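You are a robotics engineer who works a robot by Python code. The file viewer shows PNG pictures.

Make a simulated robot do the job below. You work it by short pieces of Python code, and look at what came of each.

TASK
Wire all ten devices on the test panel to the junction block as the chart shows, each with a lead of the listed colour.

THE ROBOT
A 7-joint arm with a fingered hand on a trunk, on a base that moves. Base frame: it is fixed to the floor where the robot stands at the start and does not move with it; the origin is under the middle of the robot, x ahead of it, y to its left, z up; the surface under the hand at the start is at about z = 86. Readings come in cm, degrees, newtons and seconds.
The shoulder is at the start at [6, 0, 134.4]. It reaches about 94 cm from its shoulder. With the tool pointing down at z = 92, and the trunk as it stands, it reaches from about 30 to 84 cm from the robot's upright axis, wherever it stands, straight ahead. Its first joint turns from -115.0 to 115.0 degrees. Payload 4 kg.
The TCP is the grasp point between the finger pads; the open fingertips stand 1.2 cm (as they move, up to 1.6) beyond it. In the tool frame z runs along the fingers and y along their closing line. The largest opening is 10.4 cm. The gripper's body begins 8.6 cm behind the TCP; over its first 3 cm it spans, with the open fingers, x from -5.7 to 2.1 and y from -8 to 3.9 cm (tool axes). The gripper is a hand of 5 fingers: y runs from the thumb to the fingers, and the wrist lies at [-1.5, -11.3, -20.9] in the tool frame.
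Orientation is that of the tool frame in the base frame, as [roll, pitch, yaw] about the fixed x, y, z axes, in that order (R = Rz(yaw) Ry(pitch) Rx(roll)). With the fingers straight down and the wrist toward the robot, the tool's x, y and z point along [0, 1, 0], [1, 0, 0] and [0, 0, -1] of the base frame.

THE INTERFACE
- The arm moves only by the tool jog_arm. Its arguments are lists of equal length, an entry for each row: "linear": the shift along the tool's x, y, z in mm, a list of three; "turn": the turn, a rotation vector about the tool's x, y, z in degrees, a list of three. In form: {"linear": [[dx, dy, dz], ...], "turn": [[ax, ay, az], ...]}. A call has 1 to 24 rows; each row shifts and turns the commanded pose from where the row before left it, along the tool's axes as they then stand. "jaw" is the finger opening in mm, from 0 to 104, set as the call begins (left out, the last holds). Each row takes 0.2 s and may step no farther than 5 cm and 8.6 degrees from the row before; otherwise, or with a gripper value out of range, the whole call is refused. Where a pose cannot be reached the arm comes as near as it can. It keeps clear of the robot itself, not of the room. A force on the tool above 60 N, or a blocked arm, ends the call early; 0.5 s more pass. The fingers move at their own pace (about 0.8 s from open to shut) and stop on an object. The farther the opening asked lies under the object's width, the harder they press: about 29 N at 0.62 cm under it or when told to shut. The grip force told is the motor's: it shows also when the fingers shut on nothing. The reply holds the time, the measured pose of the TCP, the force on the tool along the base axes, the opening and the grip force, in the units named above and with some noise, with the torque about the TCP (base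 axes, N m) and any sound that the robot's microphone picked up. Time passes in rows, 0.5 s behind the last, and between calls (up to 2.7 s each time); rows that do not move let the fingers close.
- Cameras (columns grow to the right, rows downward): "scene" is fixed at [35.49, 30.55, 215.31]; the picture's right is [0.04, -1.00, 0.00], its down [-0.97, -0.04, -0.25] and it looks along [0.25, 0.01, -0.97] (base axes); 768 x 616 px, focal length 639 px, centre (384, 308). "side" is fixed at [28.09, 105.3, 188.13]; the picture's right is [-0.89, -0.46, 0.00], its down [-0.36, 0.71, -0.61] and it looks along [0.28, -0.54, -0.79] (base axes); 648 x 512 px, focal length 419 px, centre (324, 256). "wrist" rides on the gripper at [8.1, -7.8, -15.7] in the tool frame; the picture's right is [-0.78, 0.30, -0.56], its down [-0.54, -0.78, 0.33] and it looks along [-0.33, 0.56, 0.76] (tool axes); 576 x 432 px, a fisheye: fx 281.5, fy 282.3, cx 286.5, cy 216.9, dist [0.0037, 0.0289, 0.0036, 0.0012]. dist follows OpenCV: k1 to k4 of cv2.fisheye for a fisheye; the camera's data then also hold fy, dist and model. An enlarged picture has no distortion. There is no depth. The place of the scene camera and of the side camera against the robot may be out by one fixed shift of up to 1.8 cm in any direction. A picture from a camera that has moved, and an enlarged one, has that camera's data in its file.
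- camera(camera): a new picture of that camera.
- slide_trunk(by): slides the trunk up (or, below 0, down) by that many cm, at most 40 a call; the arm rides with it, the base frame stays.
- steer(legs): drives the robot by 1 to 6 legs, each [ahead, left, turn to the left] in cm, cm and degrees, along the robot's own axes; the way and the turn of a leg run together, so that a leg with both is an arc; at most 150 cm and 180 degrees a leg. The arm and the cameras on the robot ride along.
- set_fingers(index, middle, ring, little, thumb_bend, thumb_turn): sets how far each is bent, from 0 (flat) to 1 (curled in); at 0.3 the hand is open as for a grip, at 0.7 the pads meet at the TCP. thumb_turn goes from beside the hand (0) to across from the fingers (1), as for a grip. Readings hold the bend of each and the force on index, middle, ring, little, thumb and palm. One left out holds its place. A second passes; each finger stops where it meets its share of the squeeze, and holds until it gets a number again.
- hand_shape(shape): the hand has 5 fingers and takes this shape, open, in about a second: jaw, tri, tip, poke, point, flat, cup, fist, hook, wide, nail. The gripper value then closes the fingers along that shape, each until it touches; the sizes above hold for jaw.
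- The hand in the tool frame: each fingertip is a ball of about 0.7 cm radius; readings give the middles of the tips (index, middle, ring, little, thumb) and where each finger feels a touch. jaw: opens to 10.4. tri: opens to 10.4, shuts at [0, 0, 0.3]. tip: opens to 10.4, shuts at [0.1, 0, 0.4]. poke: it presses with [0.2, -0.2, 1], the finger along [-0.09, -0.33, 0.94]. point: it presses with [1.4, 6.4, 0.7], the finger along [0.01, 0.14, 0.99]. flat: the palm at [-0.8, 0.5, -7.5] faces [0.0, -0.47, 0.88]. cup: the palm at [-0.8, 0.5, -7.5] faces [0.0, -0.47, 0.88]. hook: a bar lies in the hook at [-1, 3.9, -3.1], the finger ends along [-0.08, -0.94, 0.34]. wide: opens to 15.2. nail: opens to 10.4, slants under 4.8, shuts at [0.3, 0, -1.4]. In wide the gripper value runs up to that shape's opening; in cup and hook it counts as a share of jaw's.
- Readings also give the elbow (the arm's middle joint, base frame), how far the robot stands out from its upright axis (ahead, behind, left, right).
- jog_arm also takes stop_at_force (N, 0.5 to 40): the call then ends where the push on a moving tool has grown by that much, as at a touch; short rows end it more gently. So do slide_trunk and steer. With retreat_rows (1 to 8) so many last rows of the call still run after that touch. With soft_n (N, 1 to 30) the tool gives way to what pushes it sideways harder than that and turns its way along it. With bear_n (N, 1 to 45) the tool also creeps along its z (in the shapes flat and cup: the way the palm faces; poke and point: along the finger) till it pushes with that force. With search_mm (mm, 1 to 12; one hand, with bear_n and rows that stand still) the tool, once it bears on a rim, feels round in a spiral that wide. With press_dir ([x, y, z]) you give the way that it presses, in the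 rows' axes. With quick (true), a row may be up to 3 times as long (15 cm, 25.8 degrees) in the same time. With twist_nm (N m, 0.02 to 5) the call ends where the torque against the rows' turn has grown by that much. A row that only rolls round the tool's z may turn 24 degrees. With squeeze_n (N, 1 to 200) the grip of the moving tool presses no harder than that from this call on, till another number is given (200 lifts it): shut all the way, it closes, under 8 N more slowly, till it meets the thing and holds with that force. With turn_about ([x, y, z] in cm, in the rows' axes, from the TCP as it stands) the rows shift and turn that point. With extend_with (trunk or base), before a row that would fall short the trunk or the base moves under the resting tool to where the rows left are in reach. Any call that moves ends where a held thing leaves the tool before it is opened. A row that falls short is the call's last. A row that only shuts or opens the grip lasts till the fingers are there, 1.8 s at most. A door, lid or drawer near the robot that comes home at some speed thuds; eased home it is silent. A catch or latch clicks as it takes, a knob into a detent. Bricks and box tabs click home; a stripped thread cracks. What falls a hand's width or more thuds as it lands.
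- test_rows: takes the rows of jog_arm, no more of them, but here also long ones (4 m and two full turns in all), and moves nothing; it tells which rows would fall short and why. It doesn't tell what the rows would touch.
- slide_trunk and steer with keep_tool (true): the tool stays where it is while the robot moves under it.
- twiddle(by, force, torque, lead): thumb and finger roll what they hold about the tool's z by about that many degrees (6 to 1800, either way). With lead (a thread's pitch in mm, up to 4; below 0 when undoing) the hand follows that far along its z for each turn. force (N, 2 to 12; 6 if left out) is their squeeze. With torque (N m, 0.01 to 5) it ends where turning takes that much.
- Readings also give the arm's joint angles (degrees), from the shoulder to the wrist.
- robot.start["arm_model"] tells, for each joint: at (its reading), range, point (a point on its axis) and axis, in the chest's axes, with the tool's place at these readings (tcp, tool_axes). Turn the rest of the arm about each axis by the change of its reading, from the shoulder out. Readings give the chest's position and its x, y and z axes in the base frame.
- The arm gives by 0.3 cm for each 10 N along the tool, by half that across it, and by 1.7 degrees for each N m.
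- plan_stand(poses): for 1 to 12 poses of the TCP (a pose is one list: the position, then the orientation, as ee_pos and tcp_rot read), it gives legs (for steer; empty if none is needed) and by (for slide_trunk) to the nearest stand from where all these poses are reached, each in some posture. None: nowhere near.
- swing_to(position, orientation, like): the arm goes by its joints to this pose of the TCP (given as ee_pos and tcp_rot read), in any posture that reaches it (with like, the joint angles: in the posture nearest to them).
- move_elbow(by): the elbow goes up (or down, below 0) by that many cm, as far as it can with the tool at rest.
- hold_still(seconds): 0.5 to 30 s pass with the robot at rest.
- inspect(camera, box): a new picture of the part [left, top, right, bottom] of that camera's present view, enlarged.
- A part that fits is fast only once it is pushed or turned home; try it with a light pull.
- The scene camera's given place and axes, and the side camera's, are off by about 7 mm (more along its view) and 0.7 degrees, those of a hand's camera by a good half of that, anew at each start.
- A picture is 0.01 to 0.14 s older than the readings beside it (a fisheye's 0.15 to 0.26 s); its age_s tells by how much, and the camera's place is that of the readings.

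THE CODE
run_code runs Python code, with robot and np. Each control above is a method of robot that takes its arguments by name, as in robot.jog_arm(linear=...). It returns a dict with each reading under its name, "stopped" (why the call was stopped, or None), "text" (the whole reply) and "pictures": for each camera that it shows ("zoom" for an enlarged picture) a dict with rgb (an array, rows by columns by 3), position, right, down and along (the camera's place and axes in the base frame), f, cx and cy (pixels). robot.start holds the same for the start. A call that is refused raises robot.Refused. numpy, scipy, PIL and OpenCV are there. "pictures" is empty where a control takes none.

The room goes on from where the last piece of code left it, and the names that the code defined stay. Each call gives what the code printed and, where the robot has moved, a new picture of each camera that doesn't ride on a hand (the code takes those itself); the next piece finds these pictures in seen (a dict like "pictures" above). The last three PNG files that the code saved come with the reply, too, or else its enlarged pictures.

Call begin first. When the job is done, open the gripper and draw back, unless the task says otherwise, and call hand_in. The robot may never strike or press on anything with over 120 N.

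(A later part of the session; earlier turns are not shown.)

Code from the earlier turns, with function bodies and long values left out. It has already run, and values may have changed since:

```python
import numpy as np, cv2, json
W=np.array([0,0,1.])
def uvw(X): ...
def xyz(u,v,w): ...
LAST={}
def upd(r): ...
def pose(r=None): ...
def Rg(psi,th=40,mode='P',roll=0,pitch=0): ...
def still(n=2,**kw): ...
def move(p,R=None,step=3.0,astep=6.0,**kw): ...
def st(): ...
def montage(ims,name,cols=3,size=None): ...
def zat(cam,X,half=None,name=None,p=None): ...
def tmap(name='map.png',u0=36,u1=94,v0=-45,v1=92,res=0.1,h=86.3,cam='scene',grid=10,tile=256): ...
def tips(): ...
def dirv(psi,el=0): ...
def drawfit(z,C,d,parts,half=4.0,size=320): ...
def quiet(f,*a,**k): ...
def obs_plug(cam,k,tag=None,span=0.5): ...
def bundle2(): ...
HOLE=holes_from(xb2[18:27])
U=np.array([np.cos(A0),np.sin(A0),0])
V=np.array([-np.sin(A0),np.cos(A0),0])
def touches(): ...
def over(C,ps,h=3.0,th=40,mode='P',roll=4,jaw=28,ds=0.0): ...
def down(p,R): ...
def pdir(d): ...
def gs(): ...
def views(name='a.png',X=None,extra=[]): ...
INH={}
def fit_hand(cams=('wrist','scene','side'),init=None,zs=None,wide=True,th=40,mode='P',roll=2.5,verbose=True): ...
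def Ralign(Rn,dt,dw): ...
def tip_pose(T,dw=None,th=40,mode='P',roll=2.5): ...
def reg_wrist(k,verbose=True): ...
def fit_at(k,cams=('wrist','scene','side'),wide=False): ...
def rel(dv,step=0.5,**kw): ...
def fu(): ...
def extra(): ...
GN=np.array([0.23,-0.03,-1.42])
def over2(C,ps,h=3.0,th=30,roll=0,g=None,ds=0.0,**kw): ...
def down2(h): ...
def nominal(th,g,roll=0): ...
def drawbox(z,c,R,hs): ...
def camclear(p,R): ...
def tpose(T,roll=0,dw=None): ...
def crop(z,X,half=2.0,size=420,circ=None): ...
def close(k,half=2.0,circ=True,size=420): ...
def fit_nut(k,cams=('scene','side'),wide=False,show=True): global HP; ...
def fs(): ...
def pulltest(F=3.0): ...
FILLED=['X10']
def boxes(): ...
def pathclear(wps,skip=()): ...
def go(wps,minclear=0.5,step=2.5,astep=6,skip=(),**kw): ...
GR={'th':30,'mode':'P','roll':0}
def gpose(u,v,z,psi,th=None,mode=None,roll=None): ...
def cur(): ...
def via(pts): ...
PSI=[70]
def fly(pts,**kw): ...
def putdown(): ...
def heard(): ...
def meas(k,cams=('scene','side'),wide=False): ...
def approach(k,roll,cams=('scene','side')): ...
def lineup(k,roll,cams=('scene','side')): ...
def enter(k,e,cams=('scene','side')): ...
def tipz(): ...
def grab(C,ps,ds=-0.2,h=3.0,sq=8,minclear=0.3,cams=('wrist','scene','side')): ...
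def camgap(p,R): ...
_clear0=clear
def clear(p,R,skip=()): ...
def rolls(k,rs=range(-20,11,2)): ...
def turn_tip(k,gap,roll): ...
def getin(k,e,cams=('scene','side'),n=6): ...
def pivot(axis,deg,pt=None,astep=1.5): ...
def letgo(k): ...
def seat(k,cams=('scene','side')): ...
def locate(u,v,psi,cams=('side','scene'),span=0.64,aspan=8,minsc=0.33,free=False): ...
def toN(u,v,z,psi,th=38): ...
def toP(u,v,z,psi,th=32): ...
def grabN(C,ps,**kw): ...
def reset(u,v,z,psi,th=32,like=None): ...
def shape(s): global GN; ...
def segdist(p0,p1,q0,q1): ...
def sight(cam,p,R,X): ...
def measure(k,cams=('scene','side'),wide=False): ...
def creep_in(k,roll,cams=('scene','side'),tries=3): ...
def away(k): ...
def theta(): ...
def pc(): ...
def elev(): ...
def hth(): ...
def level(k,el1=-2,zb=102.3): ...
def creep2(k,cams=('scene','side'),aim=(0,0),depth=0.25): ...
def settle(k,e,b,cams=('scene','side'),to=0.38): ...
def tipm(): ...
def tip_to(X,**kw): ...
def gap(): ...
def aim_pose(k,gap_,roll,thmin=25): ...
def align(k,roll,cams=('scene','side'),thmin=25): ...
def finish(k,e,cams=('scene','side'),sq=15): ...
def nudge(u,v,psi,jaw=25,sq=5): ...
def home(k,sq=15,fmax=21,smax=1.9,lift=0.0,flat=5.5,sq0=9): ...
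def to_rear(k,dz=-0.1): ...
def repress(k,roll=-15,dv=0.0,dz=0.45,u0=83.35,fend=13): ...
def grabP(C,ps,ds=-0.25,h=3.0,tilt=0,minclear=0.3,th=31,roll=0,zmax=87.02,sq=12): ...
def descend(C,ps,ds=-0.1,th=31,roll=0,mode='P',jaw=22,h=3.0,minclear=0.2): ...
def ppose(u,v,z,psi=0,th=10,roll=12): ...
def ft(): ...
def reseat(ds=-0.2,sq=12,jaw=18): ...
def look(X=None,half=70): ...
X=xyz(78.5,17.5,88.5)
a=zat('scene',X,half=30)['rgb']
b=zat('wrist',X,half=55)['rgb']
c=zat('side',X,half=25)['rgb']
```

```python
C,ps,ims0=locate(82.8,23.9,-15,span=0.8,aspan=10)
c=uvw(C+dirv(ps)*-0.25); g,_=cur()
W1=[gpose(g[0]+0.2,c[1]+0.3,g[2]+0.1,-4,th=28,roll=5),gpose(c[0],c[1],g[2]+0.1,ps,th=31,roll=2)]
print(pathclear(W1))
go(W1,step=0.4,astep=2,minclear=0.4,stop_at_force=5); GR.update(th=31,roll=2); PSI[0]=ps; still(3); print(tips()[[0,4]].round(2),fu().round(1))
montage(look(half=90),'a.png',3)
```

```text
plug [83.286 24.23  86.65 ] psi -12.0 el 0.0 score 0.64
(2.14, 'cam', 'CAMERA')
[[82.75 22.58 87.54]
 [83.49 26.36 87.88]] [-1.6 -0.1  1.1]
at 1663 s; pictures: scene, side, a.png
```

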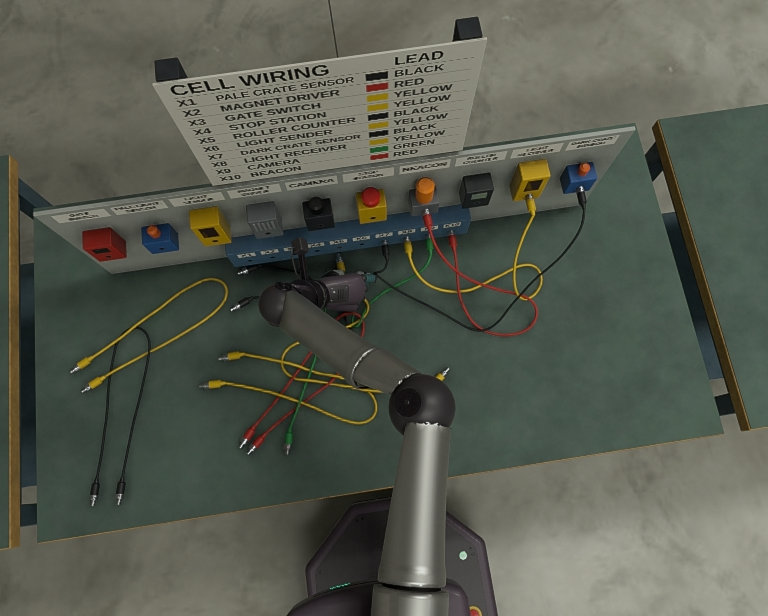

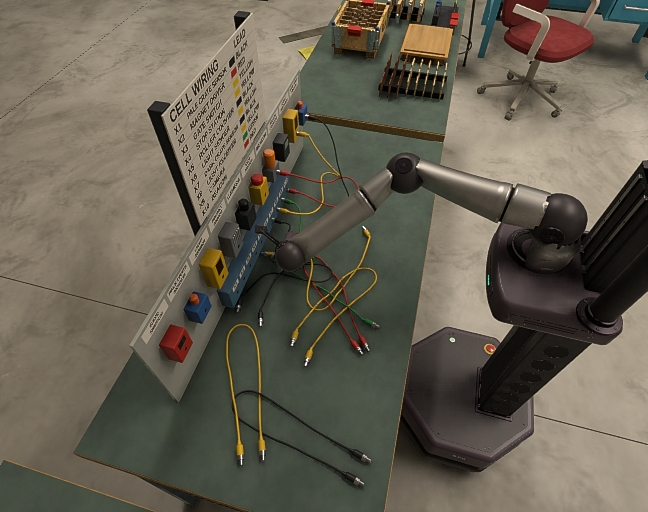

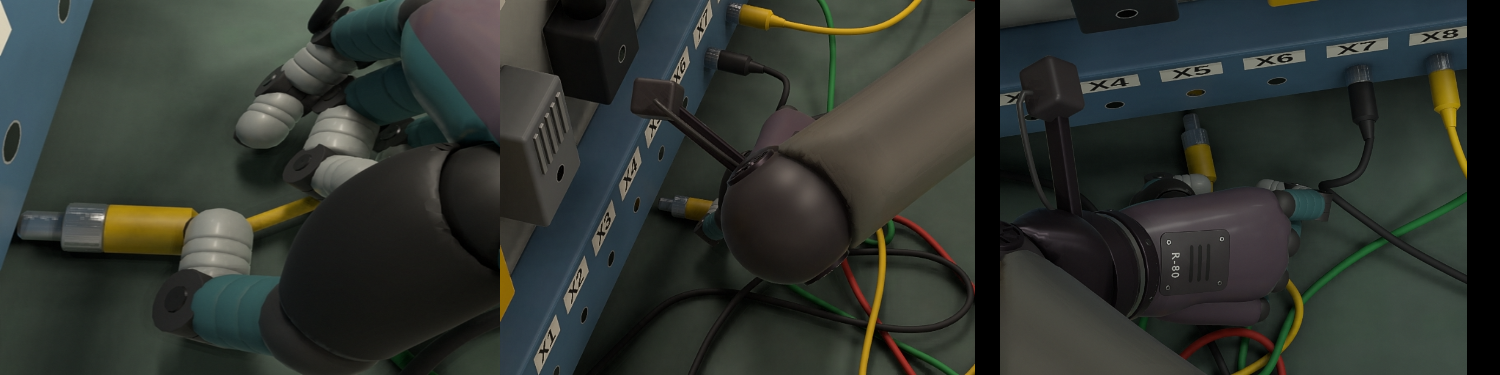

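```python
g,_=cur()
W1=[gpose(g[0],g[1]+0.6,g[2]-0.2,0,th=27,roll=2),gpose(g[0]+0.2,g[1]+1.2,87.05,10,th=23,roll=2)]
print(pathclear(W1))
go(W1,step=0.3,astep=1.5,minclear=0.4,stop_at_force=5); GR.update(th=23,roll=2); PSI[0]=10; still(3); print(tips()[[0,4]].round(2),fu().round(1))
montage(look(half=90),'a.png',3)
```

```text
(2.16, 'cam', 'CAMERA')
[[83.57 23.84 86.78]
 [82.92 27.58 86.96]] [-0.2 -0.2  0.7]
at 1667 s; pictures: scene, side, a.png
```

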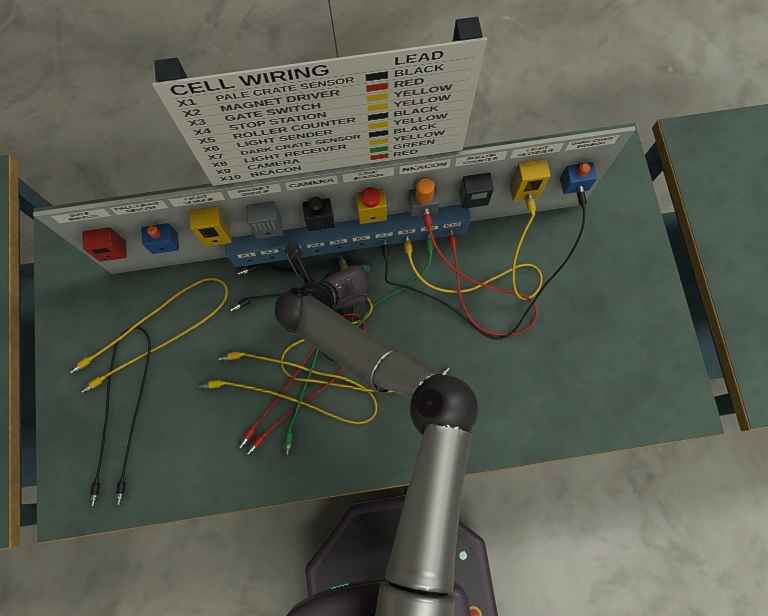

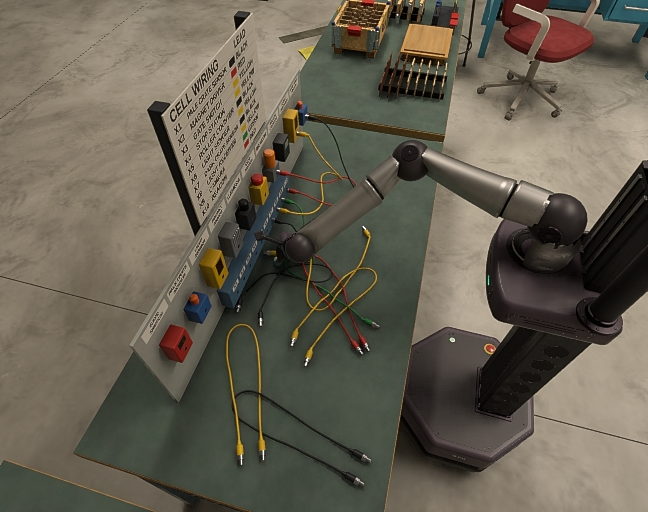

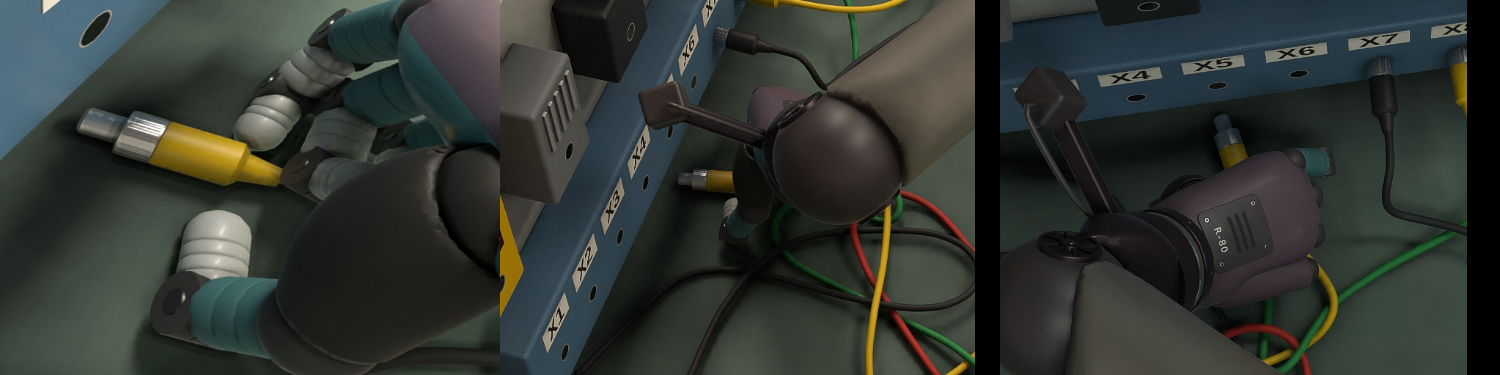

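```python
C,ps,ims0=locate(84.6,25.3,12,cams=('side','wrist'),span=0.8,aspan=10)
c=uvw(C+dirv(ps)*-0.25); g,_=cur()
W1=[gpose(c[0],c[1]+0.35,87.0,ps,th=26,roll=0)]; print(pathclear(W1))
go(W1,step=0.3,astep=1.5,minclear=0.4,stop_at_force=5); GR.update(th=26,roll=0); PSI[0]=ps; still(2)
C2,ps2,ims1=locate(*uvw(C)[:2],ps,cams=('side','wrist'),span=0.6,aspan=8,minsc=0.25)
print(cur(),tips()[[0,4]].round(2),fu().round(1))
montage(ims0+ims1,'a.png',4)
```

```text
plug [84.586 25.477 86.65 ] psi 9.8 el 0.0 score 0.68
(2.58, 'cam', 'MAGNET')
plug [84.532 25.339 86.65 ] psi 11.0 el 0.0 score 0.62
(array([84.306, 25.724, 86.981]), np.float64(10.02851551958763)) [[84.58 23.88 86.95]
 [83.93 27.63 87.01]] [-0.3 -0.2  0.7]
at 1669 s; pictures: scene, side, a.png
```

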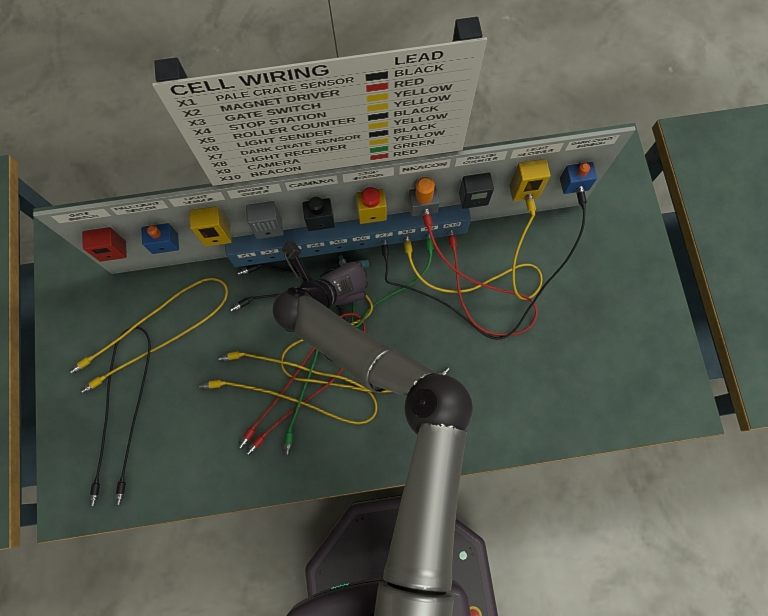

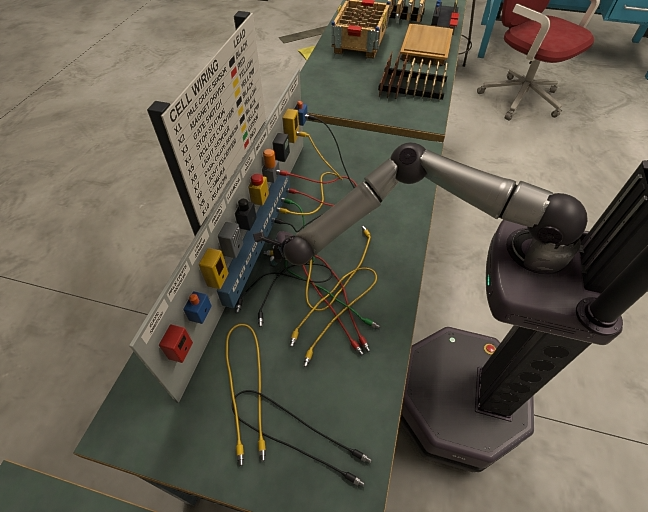

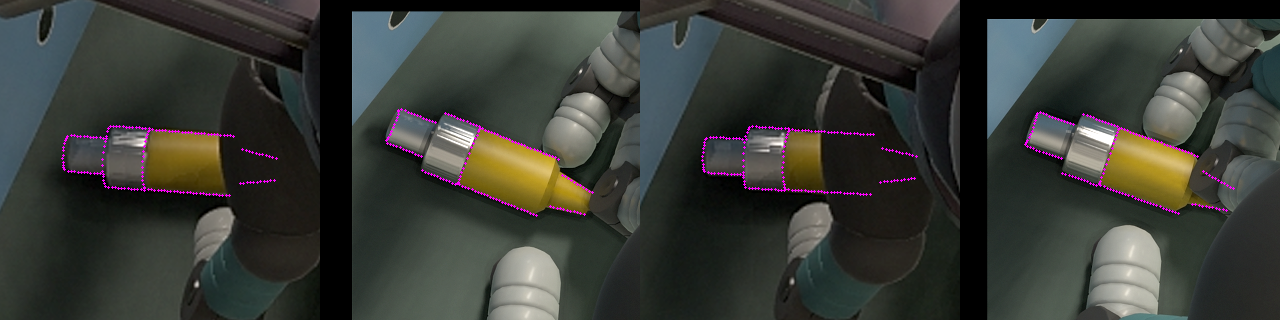

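```python
g,_=cur(); move(*gpose(g[0],g[1]-0.2,87.05,11,th=29,roll=0),step=0.3,astep=1.5); GR.update(th=29)
for i in range(3):
    r=still(4,bear_n=3,press_dir=pdir(-W)); print(tips()[[0,4],2].round(2),r['finger forces'],fu().round(1))
    if tipz()<86.9: break
if tipz()>86.97:
    pivot(-V,-3); GR['th']=26
    r=still(5,bear_n=3,press_dir=pdir(-W)); print(tips()[[0,4],2].round(2),r['finger forces'],fu().round(1))
r=still(6,bear_n=3,press_dir=pdir(-W),jaw=0,squeeze_n=6); print('closed',tips()[[0,4],2].round(2),round(gap(),2),r['finger forces']); still(2,jaw=0,squeeze_n=12)
rel(W*0.6,step=0.3); rel(W*1.0-U*2.5,step=0.5); rel(W*3-U*0.5,step=0.6); still(2); print('lifted gap %.2f'%gap(),LAST['finger forces'],fu().round(1))
Rn=Rg(0,GR['th'],'P',0); INH['c']=GN+Rn.T@(U*0.25-W*0.1); INH['d']=Rn.T@U
ims=fit_hand(init=(INH['c'],INH['d'])); print(theta()); k='X6'; print(rolls(k,range(-9,5,3)))
montage(ims,'a.png',3); st()
```

```text
[86.77 86.81] [0.5, 0.1, 0.0, 0.0, 2.8, 0.0] [-0.3 -0.6  0.8]
closed [86.83 87.  ] 2.62 [5.3, 0.0, 0.0, 0.0, 6.1, 0.0]
lifted gap 2.51 [9.9, 0.0, 0.0, 0.0, 9.7, 0.0] [-0.2 -0.1  0. ]
in hand c [ 0.303 -0.019 -1.534] d [ 0.891 -0.212  0.402] tip [84.252 26.734 91.604] psi 23.1 el 4.6 [0.45, 0.59, 0.53]
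24.292070079161658
[(-9, -0.94, -0.3), (-6, -1.52, -0.3), (-3, -1.66, -0.3), (0, -1.74, -0.3), (3, -1.78, -0.3)]
tcp [81.814 25.555 89.86 ] rot [179.6, -29.1, 22.7] q [22.0, 83.3, 59.5, 77.8, 56.7, -75.2, -22.6] F [-0.2, -0.1, 0.4] w 1.07 base (array([ 9.792, 24.764]), 11.3) elb [ 48.244  11.051 123.65 ]
at 1679 s; pictures: scene, side, a.png
```

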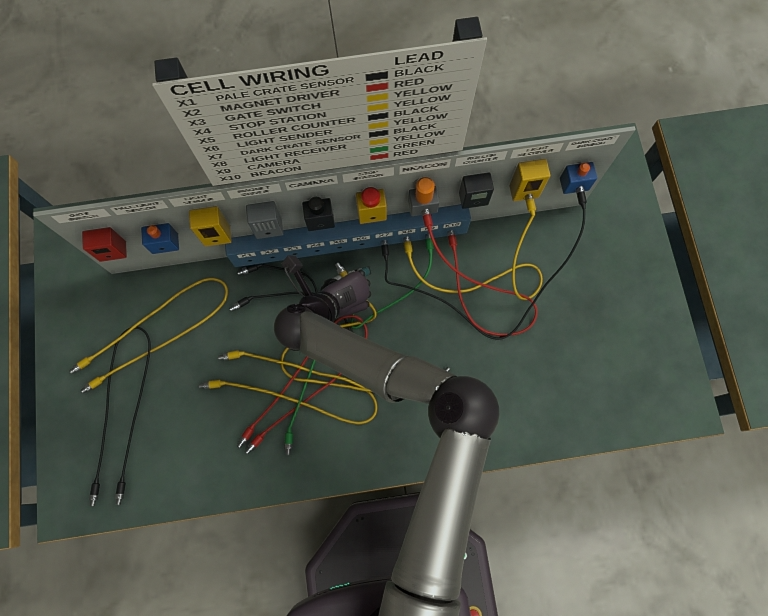

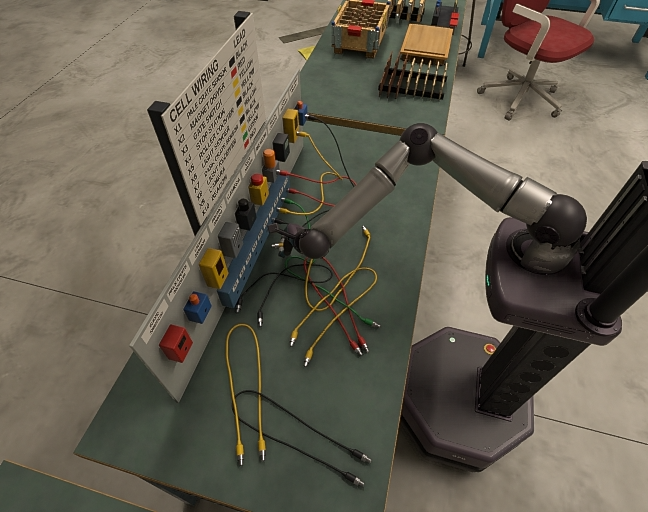

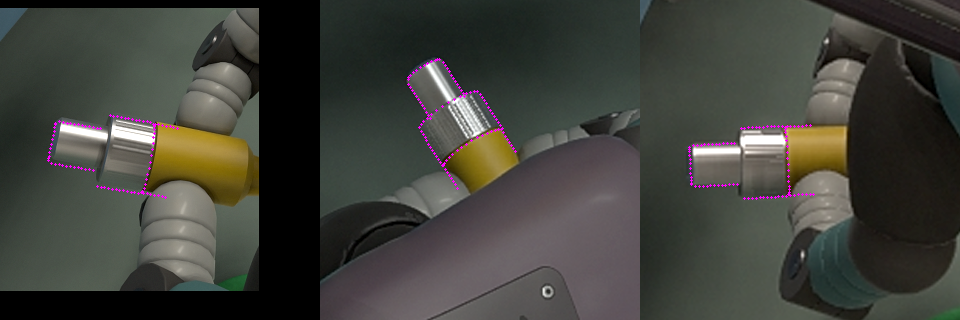

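```python
def aim_pose(k,gap_,roll,thmin=25,yaw=0):
    el=max(0,thmin-theta()); dw=dirv(yaw)*np.cos(np.radians(el))+W*np.sin(np.radians(el))
    return tpose(HOLE[k]-U*gap_,roll,dw),el
(p,R),el=aim_pose(k,2.4,-2,29,yaw=4)
go([(p,R)],step=0.6,astep=3,minclear=0.2); PSI[0]=0; still(3)
e,d,ims=measure(k,wide=True); print(theta(),INH['d'],fu().round(1),cur())
for yaw in (0,4):
    (p,R),el=aim_pose(k,-0.7,-2,29,yaw=yaw); print(yaw,el,_clear0(p,R),camgap(p,R))
montage(ims+close(k,size=320),'a.png',5); st()
```

```text
tip-hole [-2.39  0.08  0.05] dir 4.8 5.0 [0.65, 0.44]
23.840360820216187 [ 0.892 -0.223  0.394] [ 0.1  0.3 -0.1] (array([82.127, 20.799, 91.131]), np.float64(-8.196688197007626))
0 5.159639179783813 (0.3, 'inD', 'plugX7') (-0.78, 'CAMERA')
4 5.159639179783813 (0.0, 'inD', 'plugX7') (-0.32, 'CAMERA')
tcp [82.607 20.681 89.78 ] rot [179.1, -29.2, 4.0] q [18.9, 85.5, 60.4, 66.2, 63.3, -84.7, -18.1] F [1.2, -0.1, -0.6] w 1.07 base (array([ 9.792, 24.764]), 11.3) elb [ 49.069  12.902 121.98 ]
at 1682 s; pictures: scene, side, a.png
```

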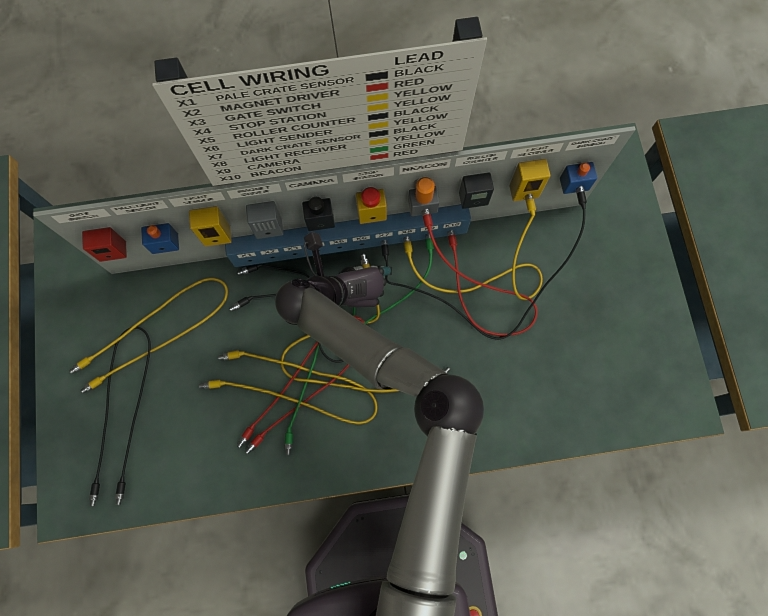

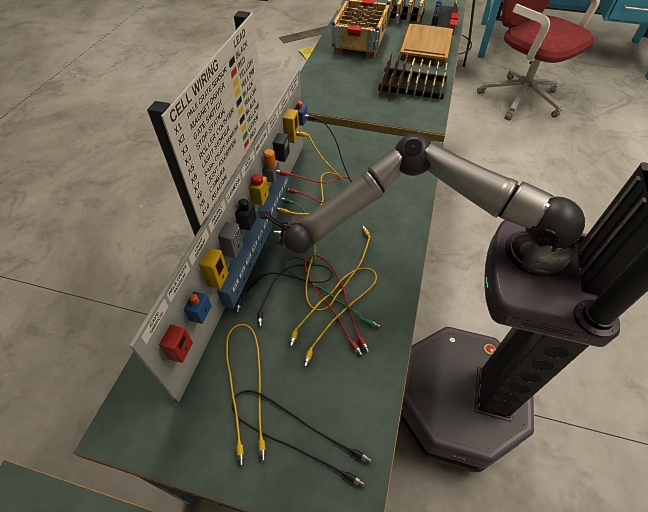

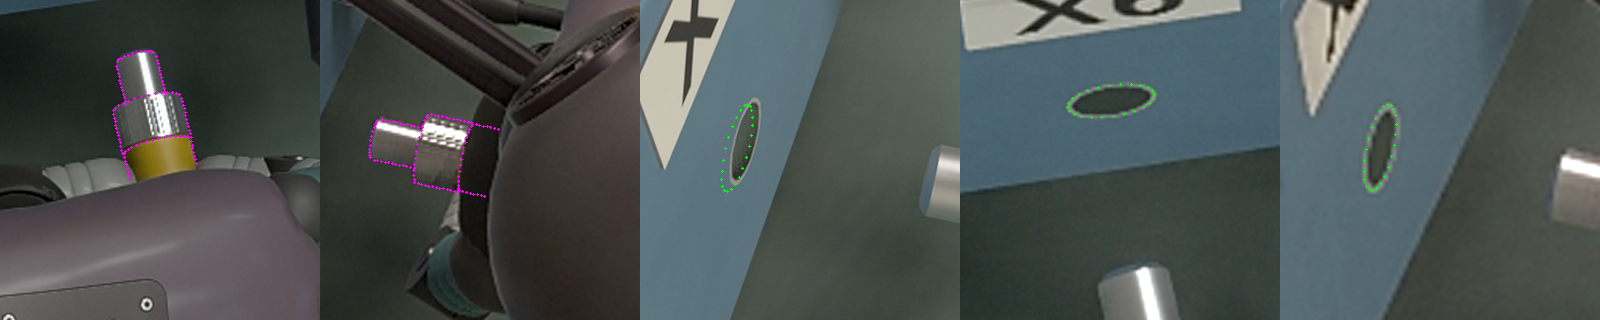

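```python
(p,R),el=aim_pose(k,1.4,-2,31.5,yaw=4); print(el,camgap(p+U*1.8,R),_clear0(p+U*1.8,R))
move(p,R,step=0.4,astep=1.5); still(2)
e,b,f,ims=creep2(k,aim=(0,-0.03),depth=0.28)
montage(ims+close(k,size=320),'a.png',5)
```

```text
7.659639179783813 (0.69, 'CAMERA') (-0.0, 'inD', 'plugX7')
  tip-hole [-1.44 -0.1  -0.03] dir 2.6 7.7 [0.71, 0.41]
  tip-hole [-0.87  0.06  0.03] dir 2.7 6.7 [0.72, 0.38]
  tip-hole [-0.67 -0.06 -0.13] dir 2.6 6.5 [0.69, 0.35]
  tip-hole [-0.26  0.09 -0.2 ] dir 2.8 3.9 [0.67, 0.37]
  tip-hole [-0.1  -0.01  0.03] dir 3.0 4.4 [0.66, 0.36]
 F [-3.8 -0.1 -1.2] tip-hole [ 0.037 -0.013  0.029] body [-0.22  -0.264] dir 3.7 5.3 5.3 [0.66, 0.38]
at 1692 s; pictures: scene, side, a.png
```

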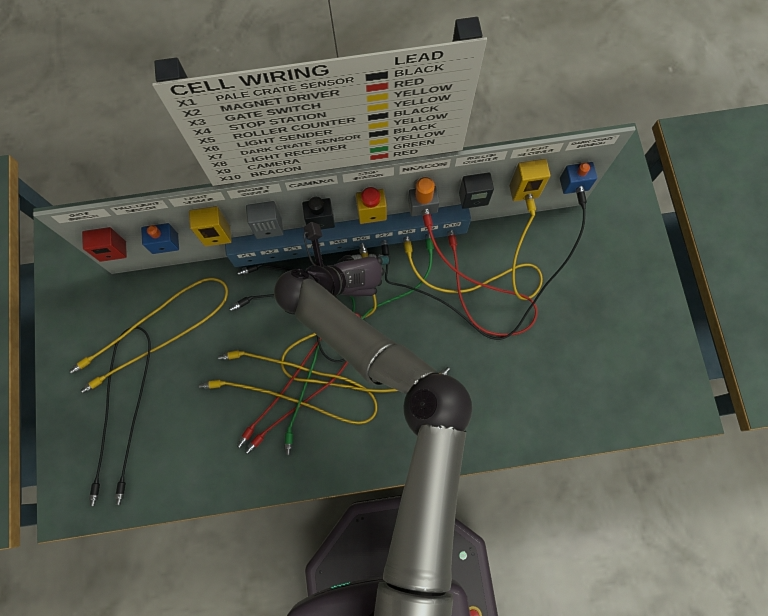

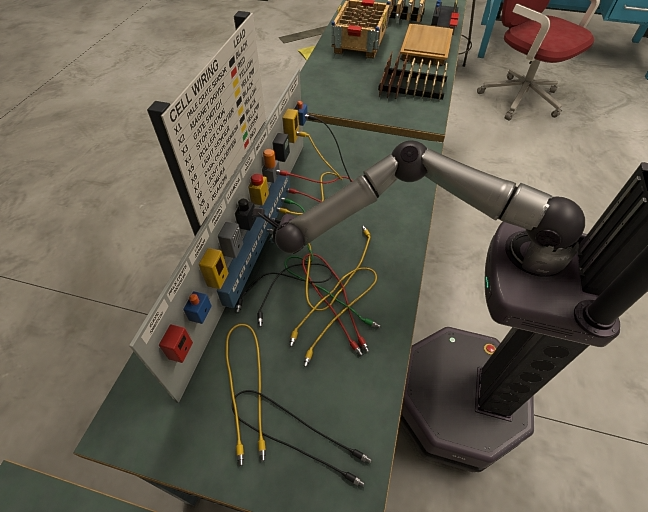

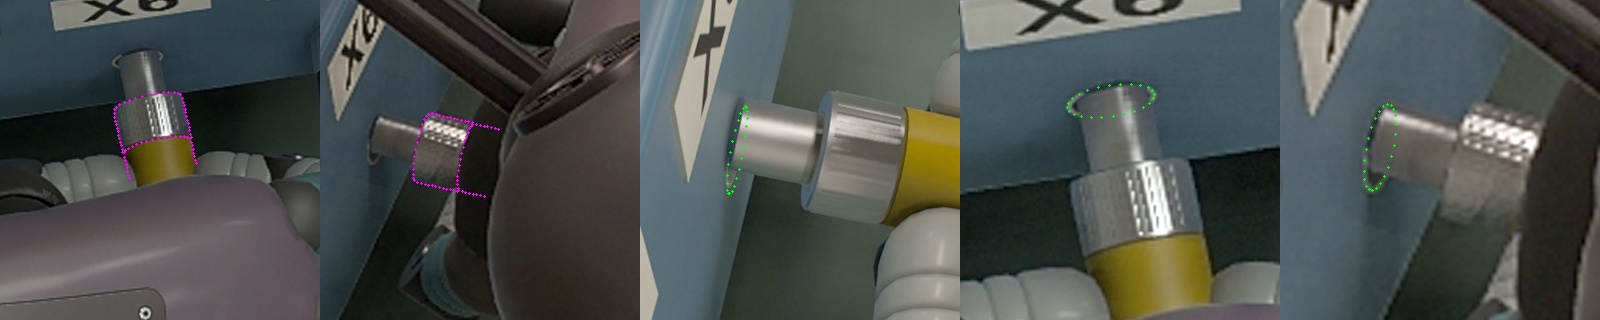

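```python
rel(-U*0.75,step=0.15); still(2)
e,b,f,ims=creep2(k,aim=(0.02,-0.13),depth=0.25)
montage(ims+close(k,size=320),'a.png',5)
```

```text
tip-hole [-0.56 -0.06  0.06] dir 2.4 4.9 [0.7, 0.34]
  tip-hole [-0.42  0.03 -0.12] dir 2.5 5.7 [0.69, 0.35]
  tip-hole [-0.1   0.02 -0.09] dir 3.1 7.3 [0.66, 0.38]
 F [-2.9 -0.6 -1. ] tip-hole [ 0.174 -0.019 -0.171] body [-0.098 -0.376] dir 1.4 3.7 3.7 [0.63, 0.35]
at 1699 s; pictures: scene, side, a.png
```

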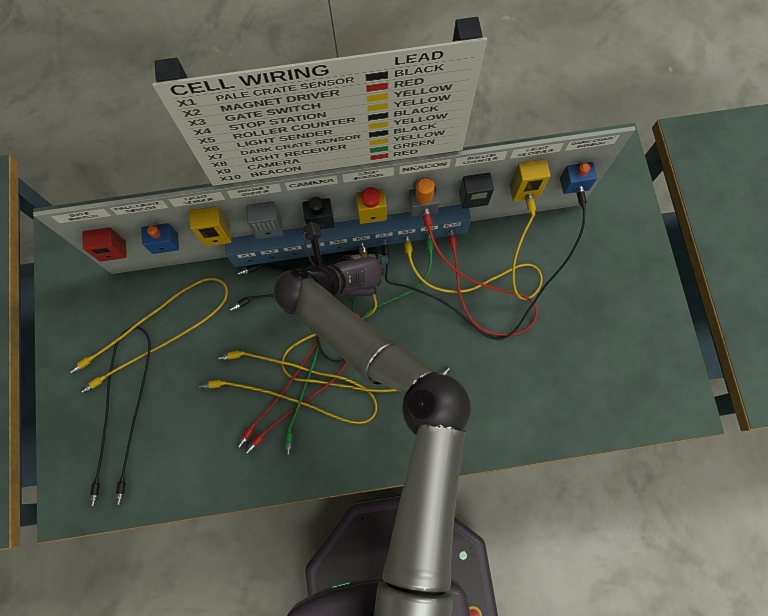

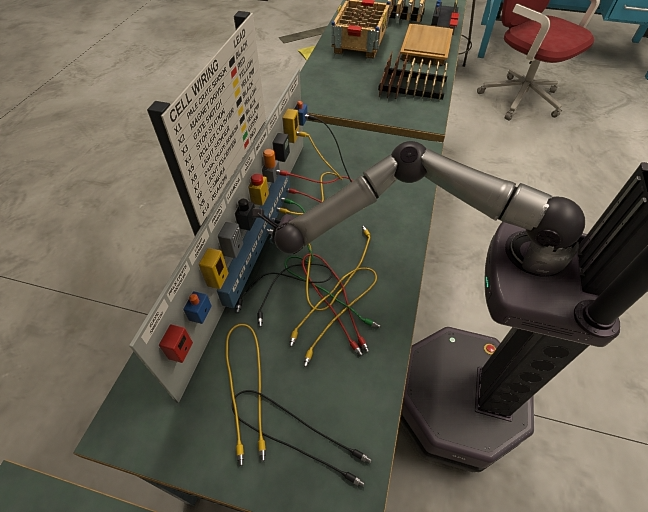

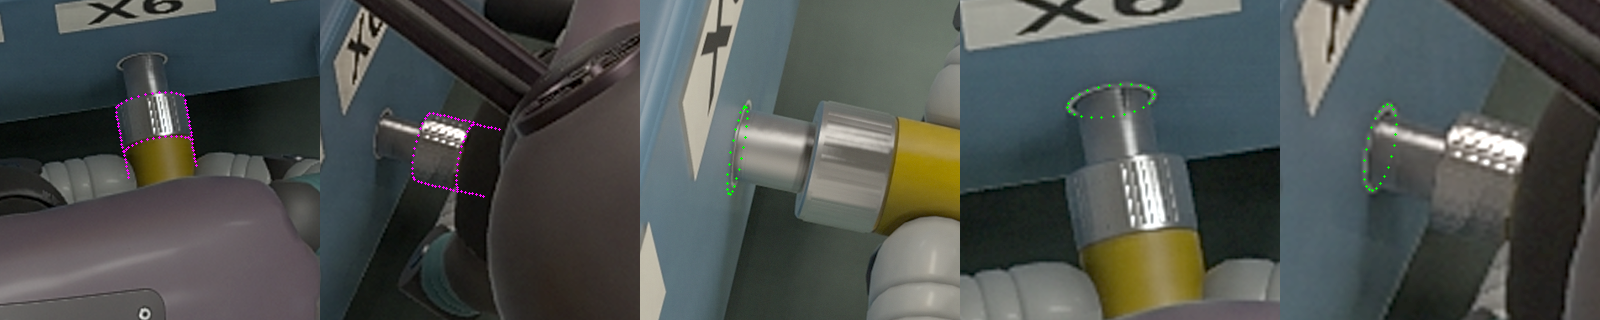

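```python
still(3,jaw=0,squeeze_n=8)
rel(U*0.12+W*0.3+V*0.08,step=0.06); still(3); fs(); e,b,ims=fit_nut(k)
rel(U*max(0,0.33-e[0])-(V*b[1]+W*b[2])*0.6,step=0.06); still(3); fs(); e,b,ims=fit_nut(k)
if e[0]>0.25:
    still(3,jaw=0,squeeze_n=4)
    for i in range(2):
        pivot(W,4.5,pt=INH['c'],astep=1); fs(); e,b,ims=fit_nut(k); print(INH['d'],cur())
        if e[0]<0.2 or np.hypot(*fu()[1:])>4: break
print(camgap(*pose()))
montage(ims+close(k,size=320),'a.png',5)
```

```text
F [-3.901 -0.24  -1.29 ] ff 7.5 7.2 0.0 shear -0.37 -0.10 tcp [85.524 21.003 89.71 ] []
tip-hole [ 0.271  0.02  -0.087] body [-0.026 -0.374] dir 0.8 5.2 5.2 [0.64, 0.36]
F [-4.586 -0.343 -1.17 ] ff 7.5 7.1 0.1 shear -0.25 -0.07 tcp [85.694 21.08  89.99 ] []
tip-hole [ 0.306  0.003 -0.119] body [ 0.064 -0.151] dir -1.1 0.6 0.6 [0.61, 0.34]
F [-1.64  -0.864 -1.45 ] ff 4.6 3.5 0.0 shear 0.02 -0.06 tcp [85.623 21.085 90.02 ] []
tip-hole [ 0.297  0.015 -0.217] body [ 0.07  -0.133] dir -1.0 -1.5 -1.5 [0.62, 0.31]
[ 0.835 -0.063  0.547] (array([85.077, 21.161, 91.349]), np.float64(-4.6101341884002185))
F [-2.88   0.834  0.1  ] ff 6.3 3.4 0.0 shear 0.27 0.02 tcp [85.66  21.067 90.03 ] []
tip-hole [ 0.314  0.002 -0.148] body [ 0.056 -0.137] dir -1.0 -0.2 -0.2 [0.61, 0.37]
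[0.849 0.018 0.528] (array([85.11 , 21.101, 91.359]), np.float64(0.037318376128791644))
(1.62, 'CAMERA')
at 1709 s; pictures: scene, side, a.png
```

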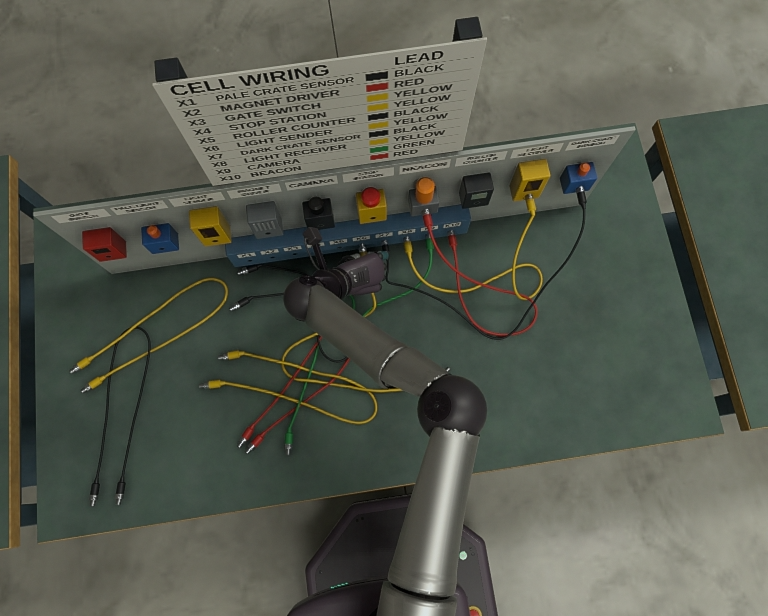

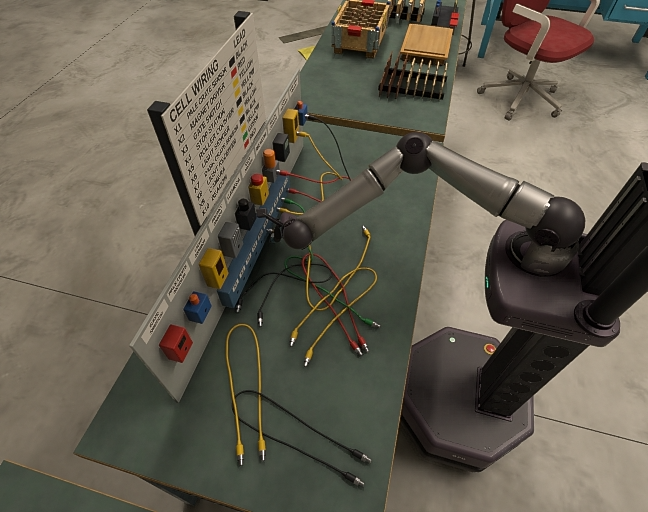

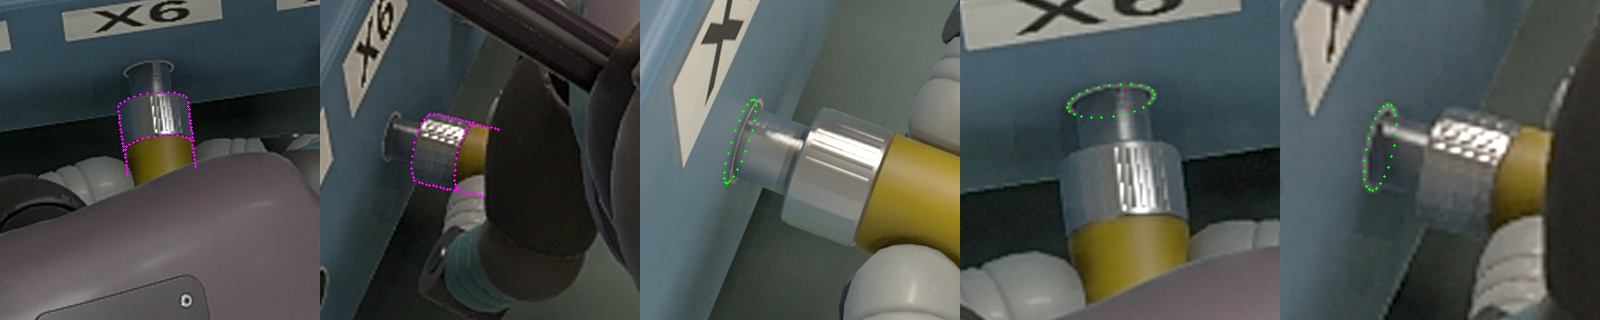

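```python
rel(W*0.1); sn=home(k,sq=15,smax=1.35,fmax=16); print(sn)
ims=seat(k)+[cv2.resize(zat('wrist',HOLE[k]-U*2,half=60)['rgb'],(426,320))]
montage(ims,'a.png',3)
```

```text
['heard: snap'] at 1.35
  push -4.9/-1.5/-0.9(2.43) -5.1/-1.4/-0.7(2.41) -6.6/-1.1/-1.0(2.41) -8.6/-1.9/-0.4(2.37) -9.7/-1.1/-1.0(2.37) -12.5/-0.3/-0.1(2.40) -13.2/-0.7/-0.5(2.40) -14.0/-1.0/-0.6(2.44) -10.5/-1.1/0.5(2.50)
F [-10.507  -1.112   0.53 ] ff 16.8 13.3 0.1 shear 0.33 -0.11 tcp [86.777 20.937 90.19 ] []
True
  seat X6 gap 0.12 score 0.14
at 1724 s; pictures: scene, side, a.png
```

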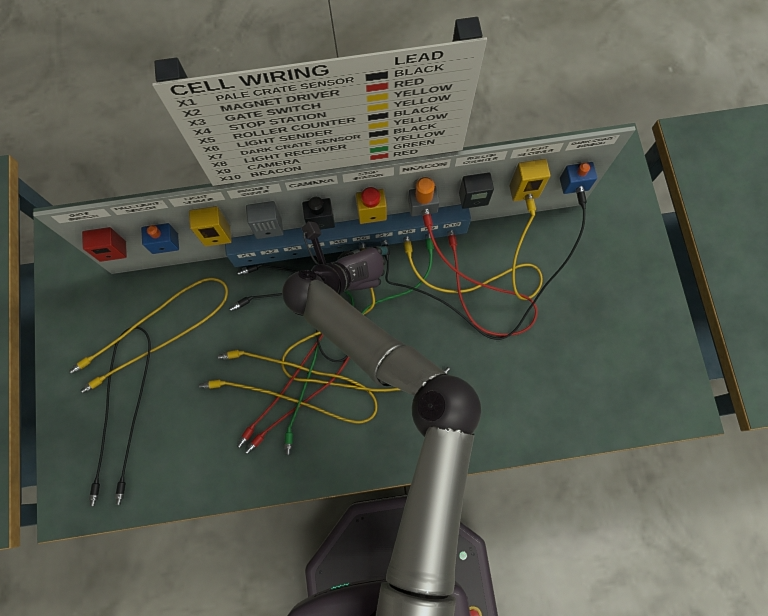

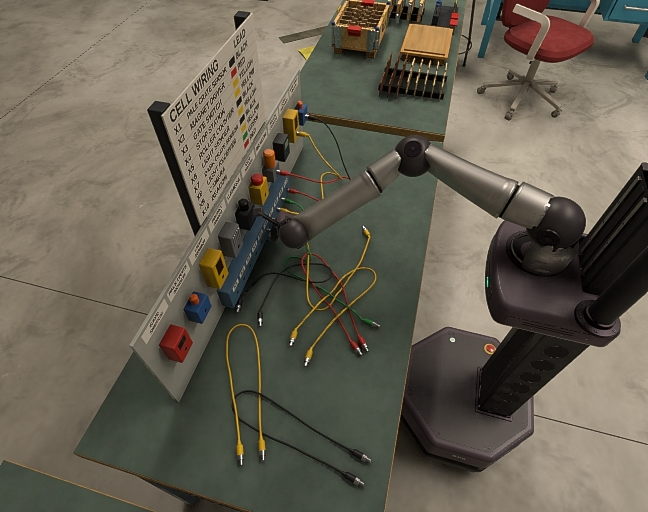

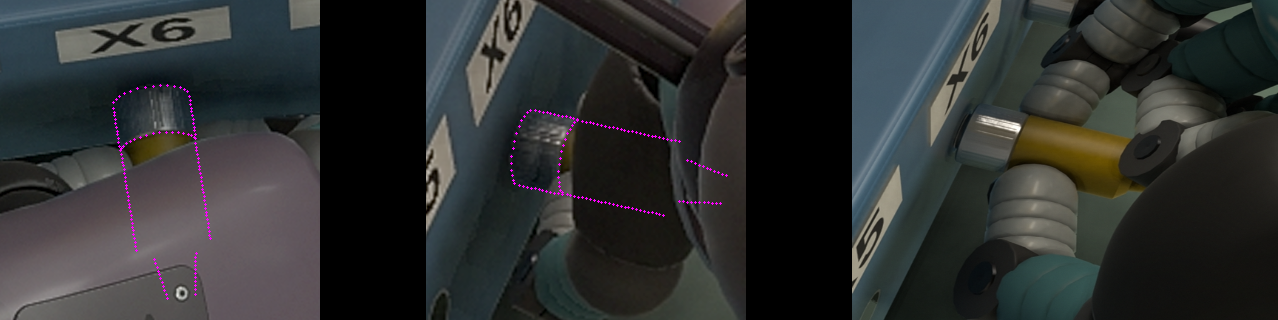

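```python
def letgo(k):
    for i in range(2):
        p,R=pose()
        if fu()[0]<-12.5 or camgap(p+U*0.15,R)[0]<0.25 or max(tips()[[0,4],0])>86.6: break
        rel(U*0.15,step=0.05); still(3)
    print('  last push %.1f'%fu()[0])
    rel(-U*0.55,step=0.15); still(3); f,x=pulltest(2.0); print('  pull %.1f'%f,x)
    still(3,jaw=0,squeeze_n=2); rel(-U*0.7,step=0.15); still(2); print('  slid',fu().round(1),LAST['finger forces'])
    still(3,jaw=20); print('  open',LAST['finger forces'])
    rel(W*1.6-U*0.7,step=0.4,stop_at_force=5); rel(W*2.5-U*6,step=1.5); still(1,jaw=27,squeeze_n=8)
    if k not in FILLED: FILLED.append(k)
    PSI[0]=0; GR.update(mode='P',th=31,roll=0)
def seatgap(k):
    ims,s=quiet(seat,k); print(s.rstrip()); return float(s.split('gap')[1].split()[0]),ims
letgo(k)
g_,ims=seatgap(k)
if g_>0.09: ims=repress(k,roll=-3,u0=83.4)
ims+=seat('X7')
montage([cv2.resize(i,(320,320)) for i in ims],'a.png',5)
```

```text
last push -13.6
  pull 2.1 []
  slid [ 3.3 -1.1  1.8] [6.0, 0.1, 0.1, 0.0, 1.8, 0.0]
  open [3.7, 0.1, 0.0, 0.1, 0.1, 0.1]
  seat X6 gap 0.10 score 0.51
(0.9, 'inD', 'plugX7')
[[83.75 20.59 91.85]
 [83.64 21.93 91.78]] gap 1.35
F [-0.123 -0.884  0.69 ] ff 0.0 0.0 0.1 shear 0.12 0.07 tcp [84.057 20.972 90.49 ] []
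-2.1/-0.9/0.6 -5.0/-1.1/0.2 -7.9/-0.7/-0.6 -9.7/-1.2/-0.0 -12.8/-0.8/0.9 -14.7/-0.4/0.7
[[83.84 20.43 91.97]
 [83.56 21.91 91.85]]
  seat X6 gap 0.04 score 0.48
  seat X7 gap 0.04 score 0.28
at 1760 s; pictures: scene, side, a.png
```

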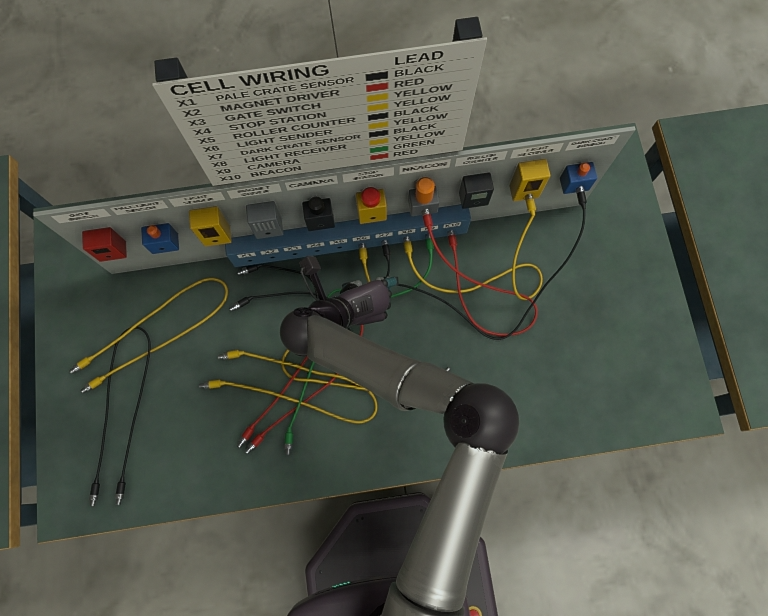

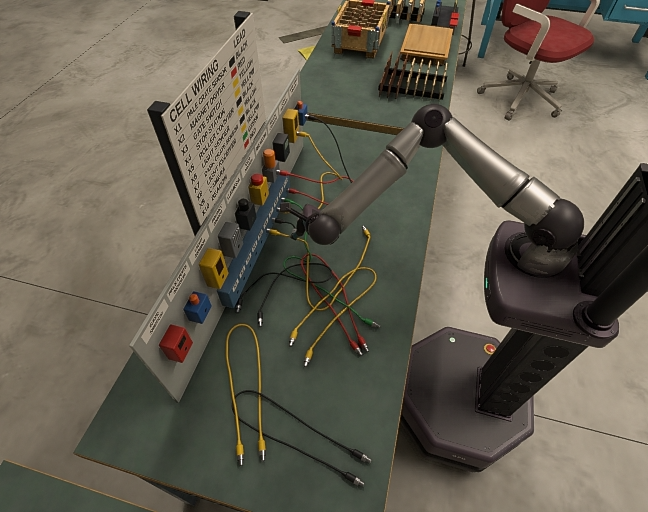

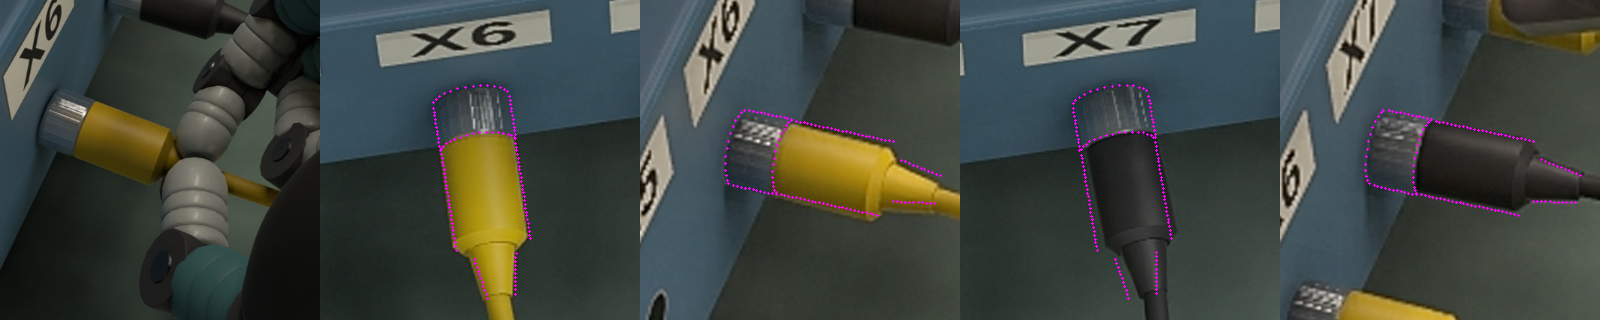

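```python
fly([(70,18,104,0)],step=2.5); reset(52,4,108,60,th=31)
raw=tmap('map.png',44,94,4,70,0.05)
```

```text
tcp [ 52.278   4.522 106.74 ] rot [-179.9, -31.2, 71.6] q [93.0, 27.9, 49.6, 125.2, 65.8, 18.6, -72.3] F [-0.6, -1.0, -1.0] w 2.52 base (array([ 9.794, 24.774]), 11.3) elb [ 15.142   7.921 150.64 ]
at 1764 s; pictures: scene, side, map.png
```

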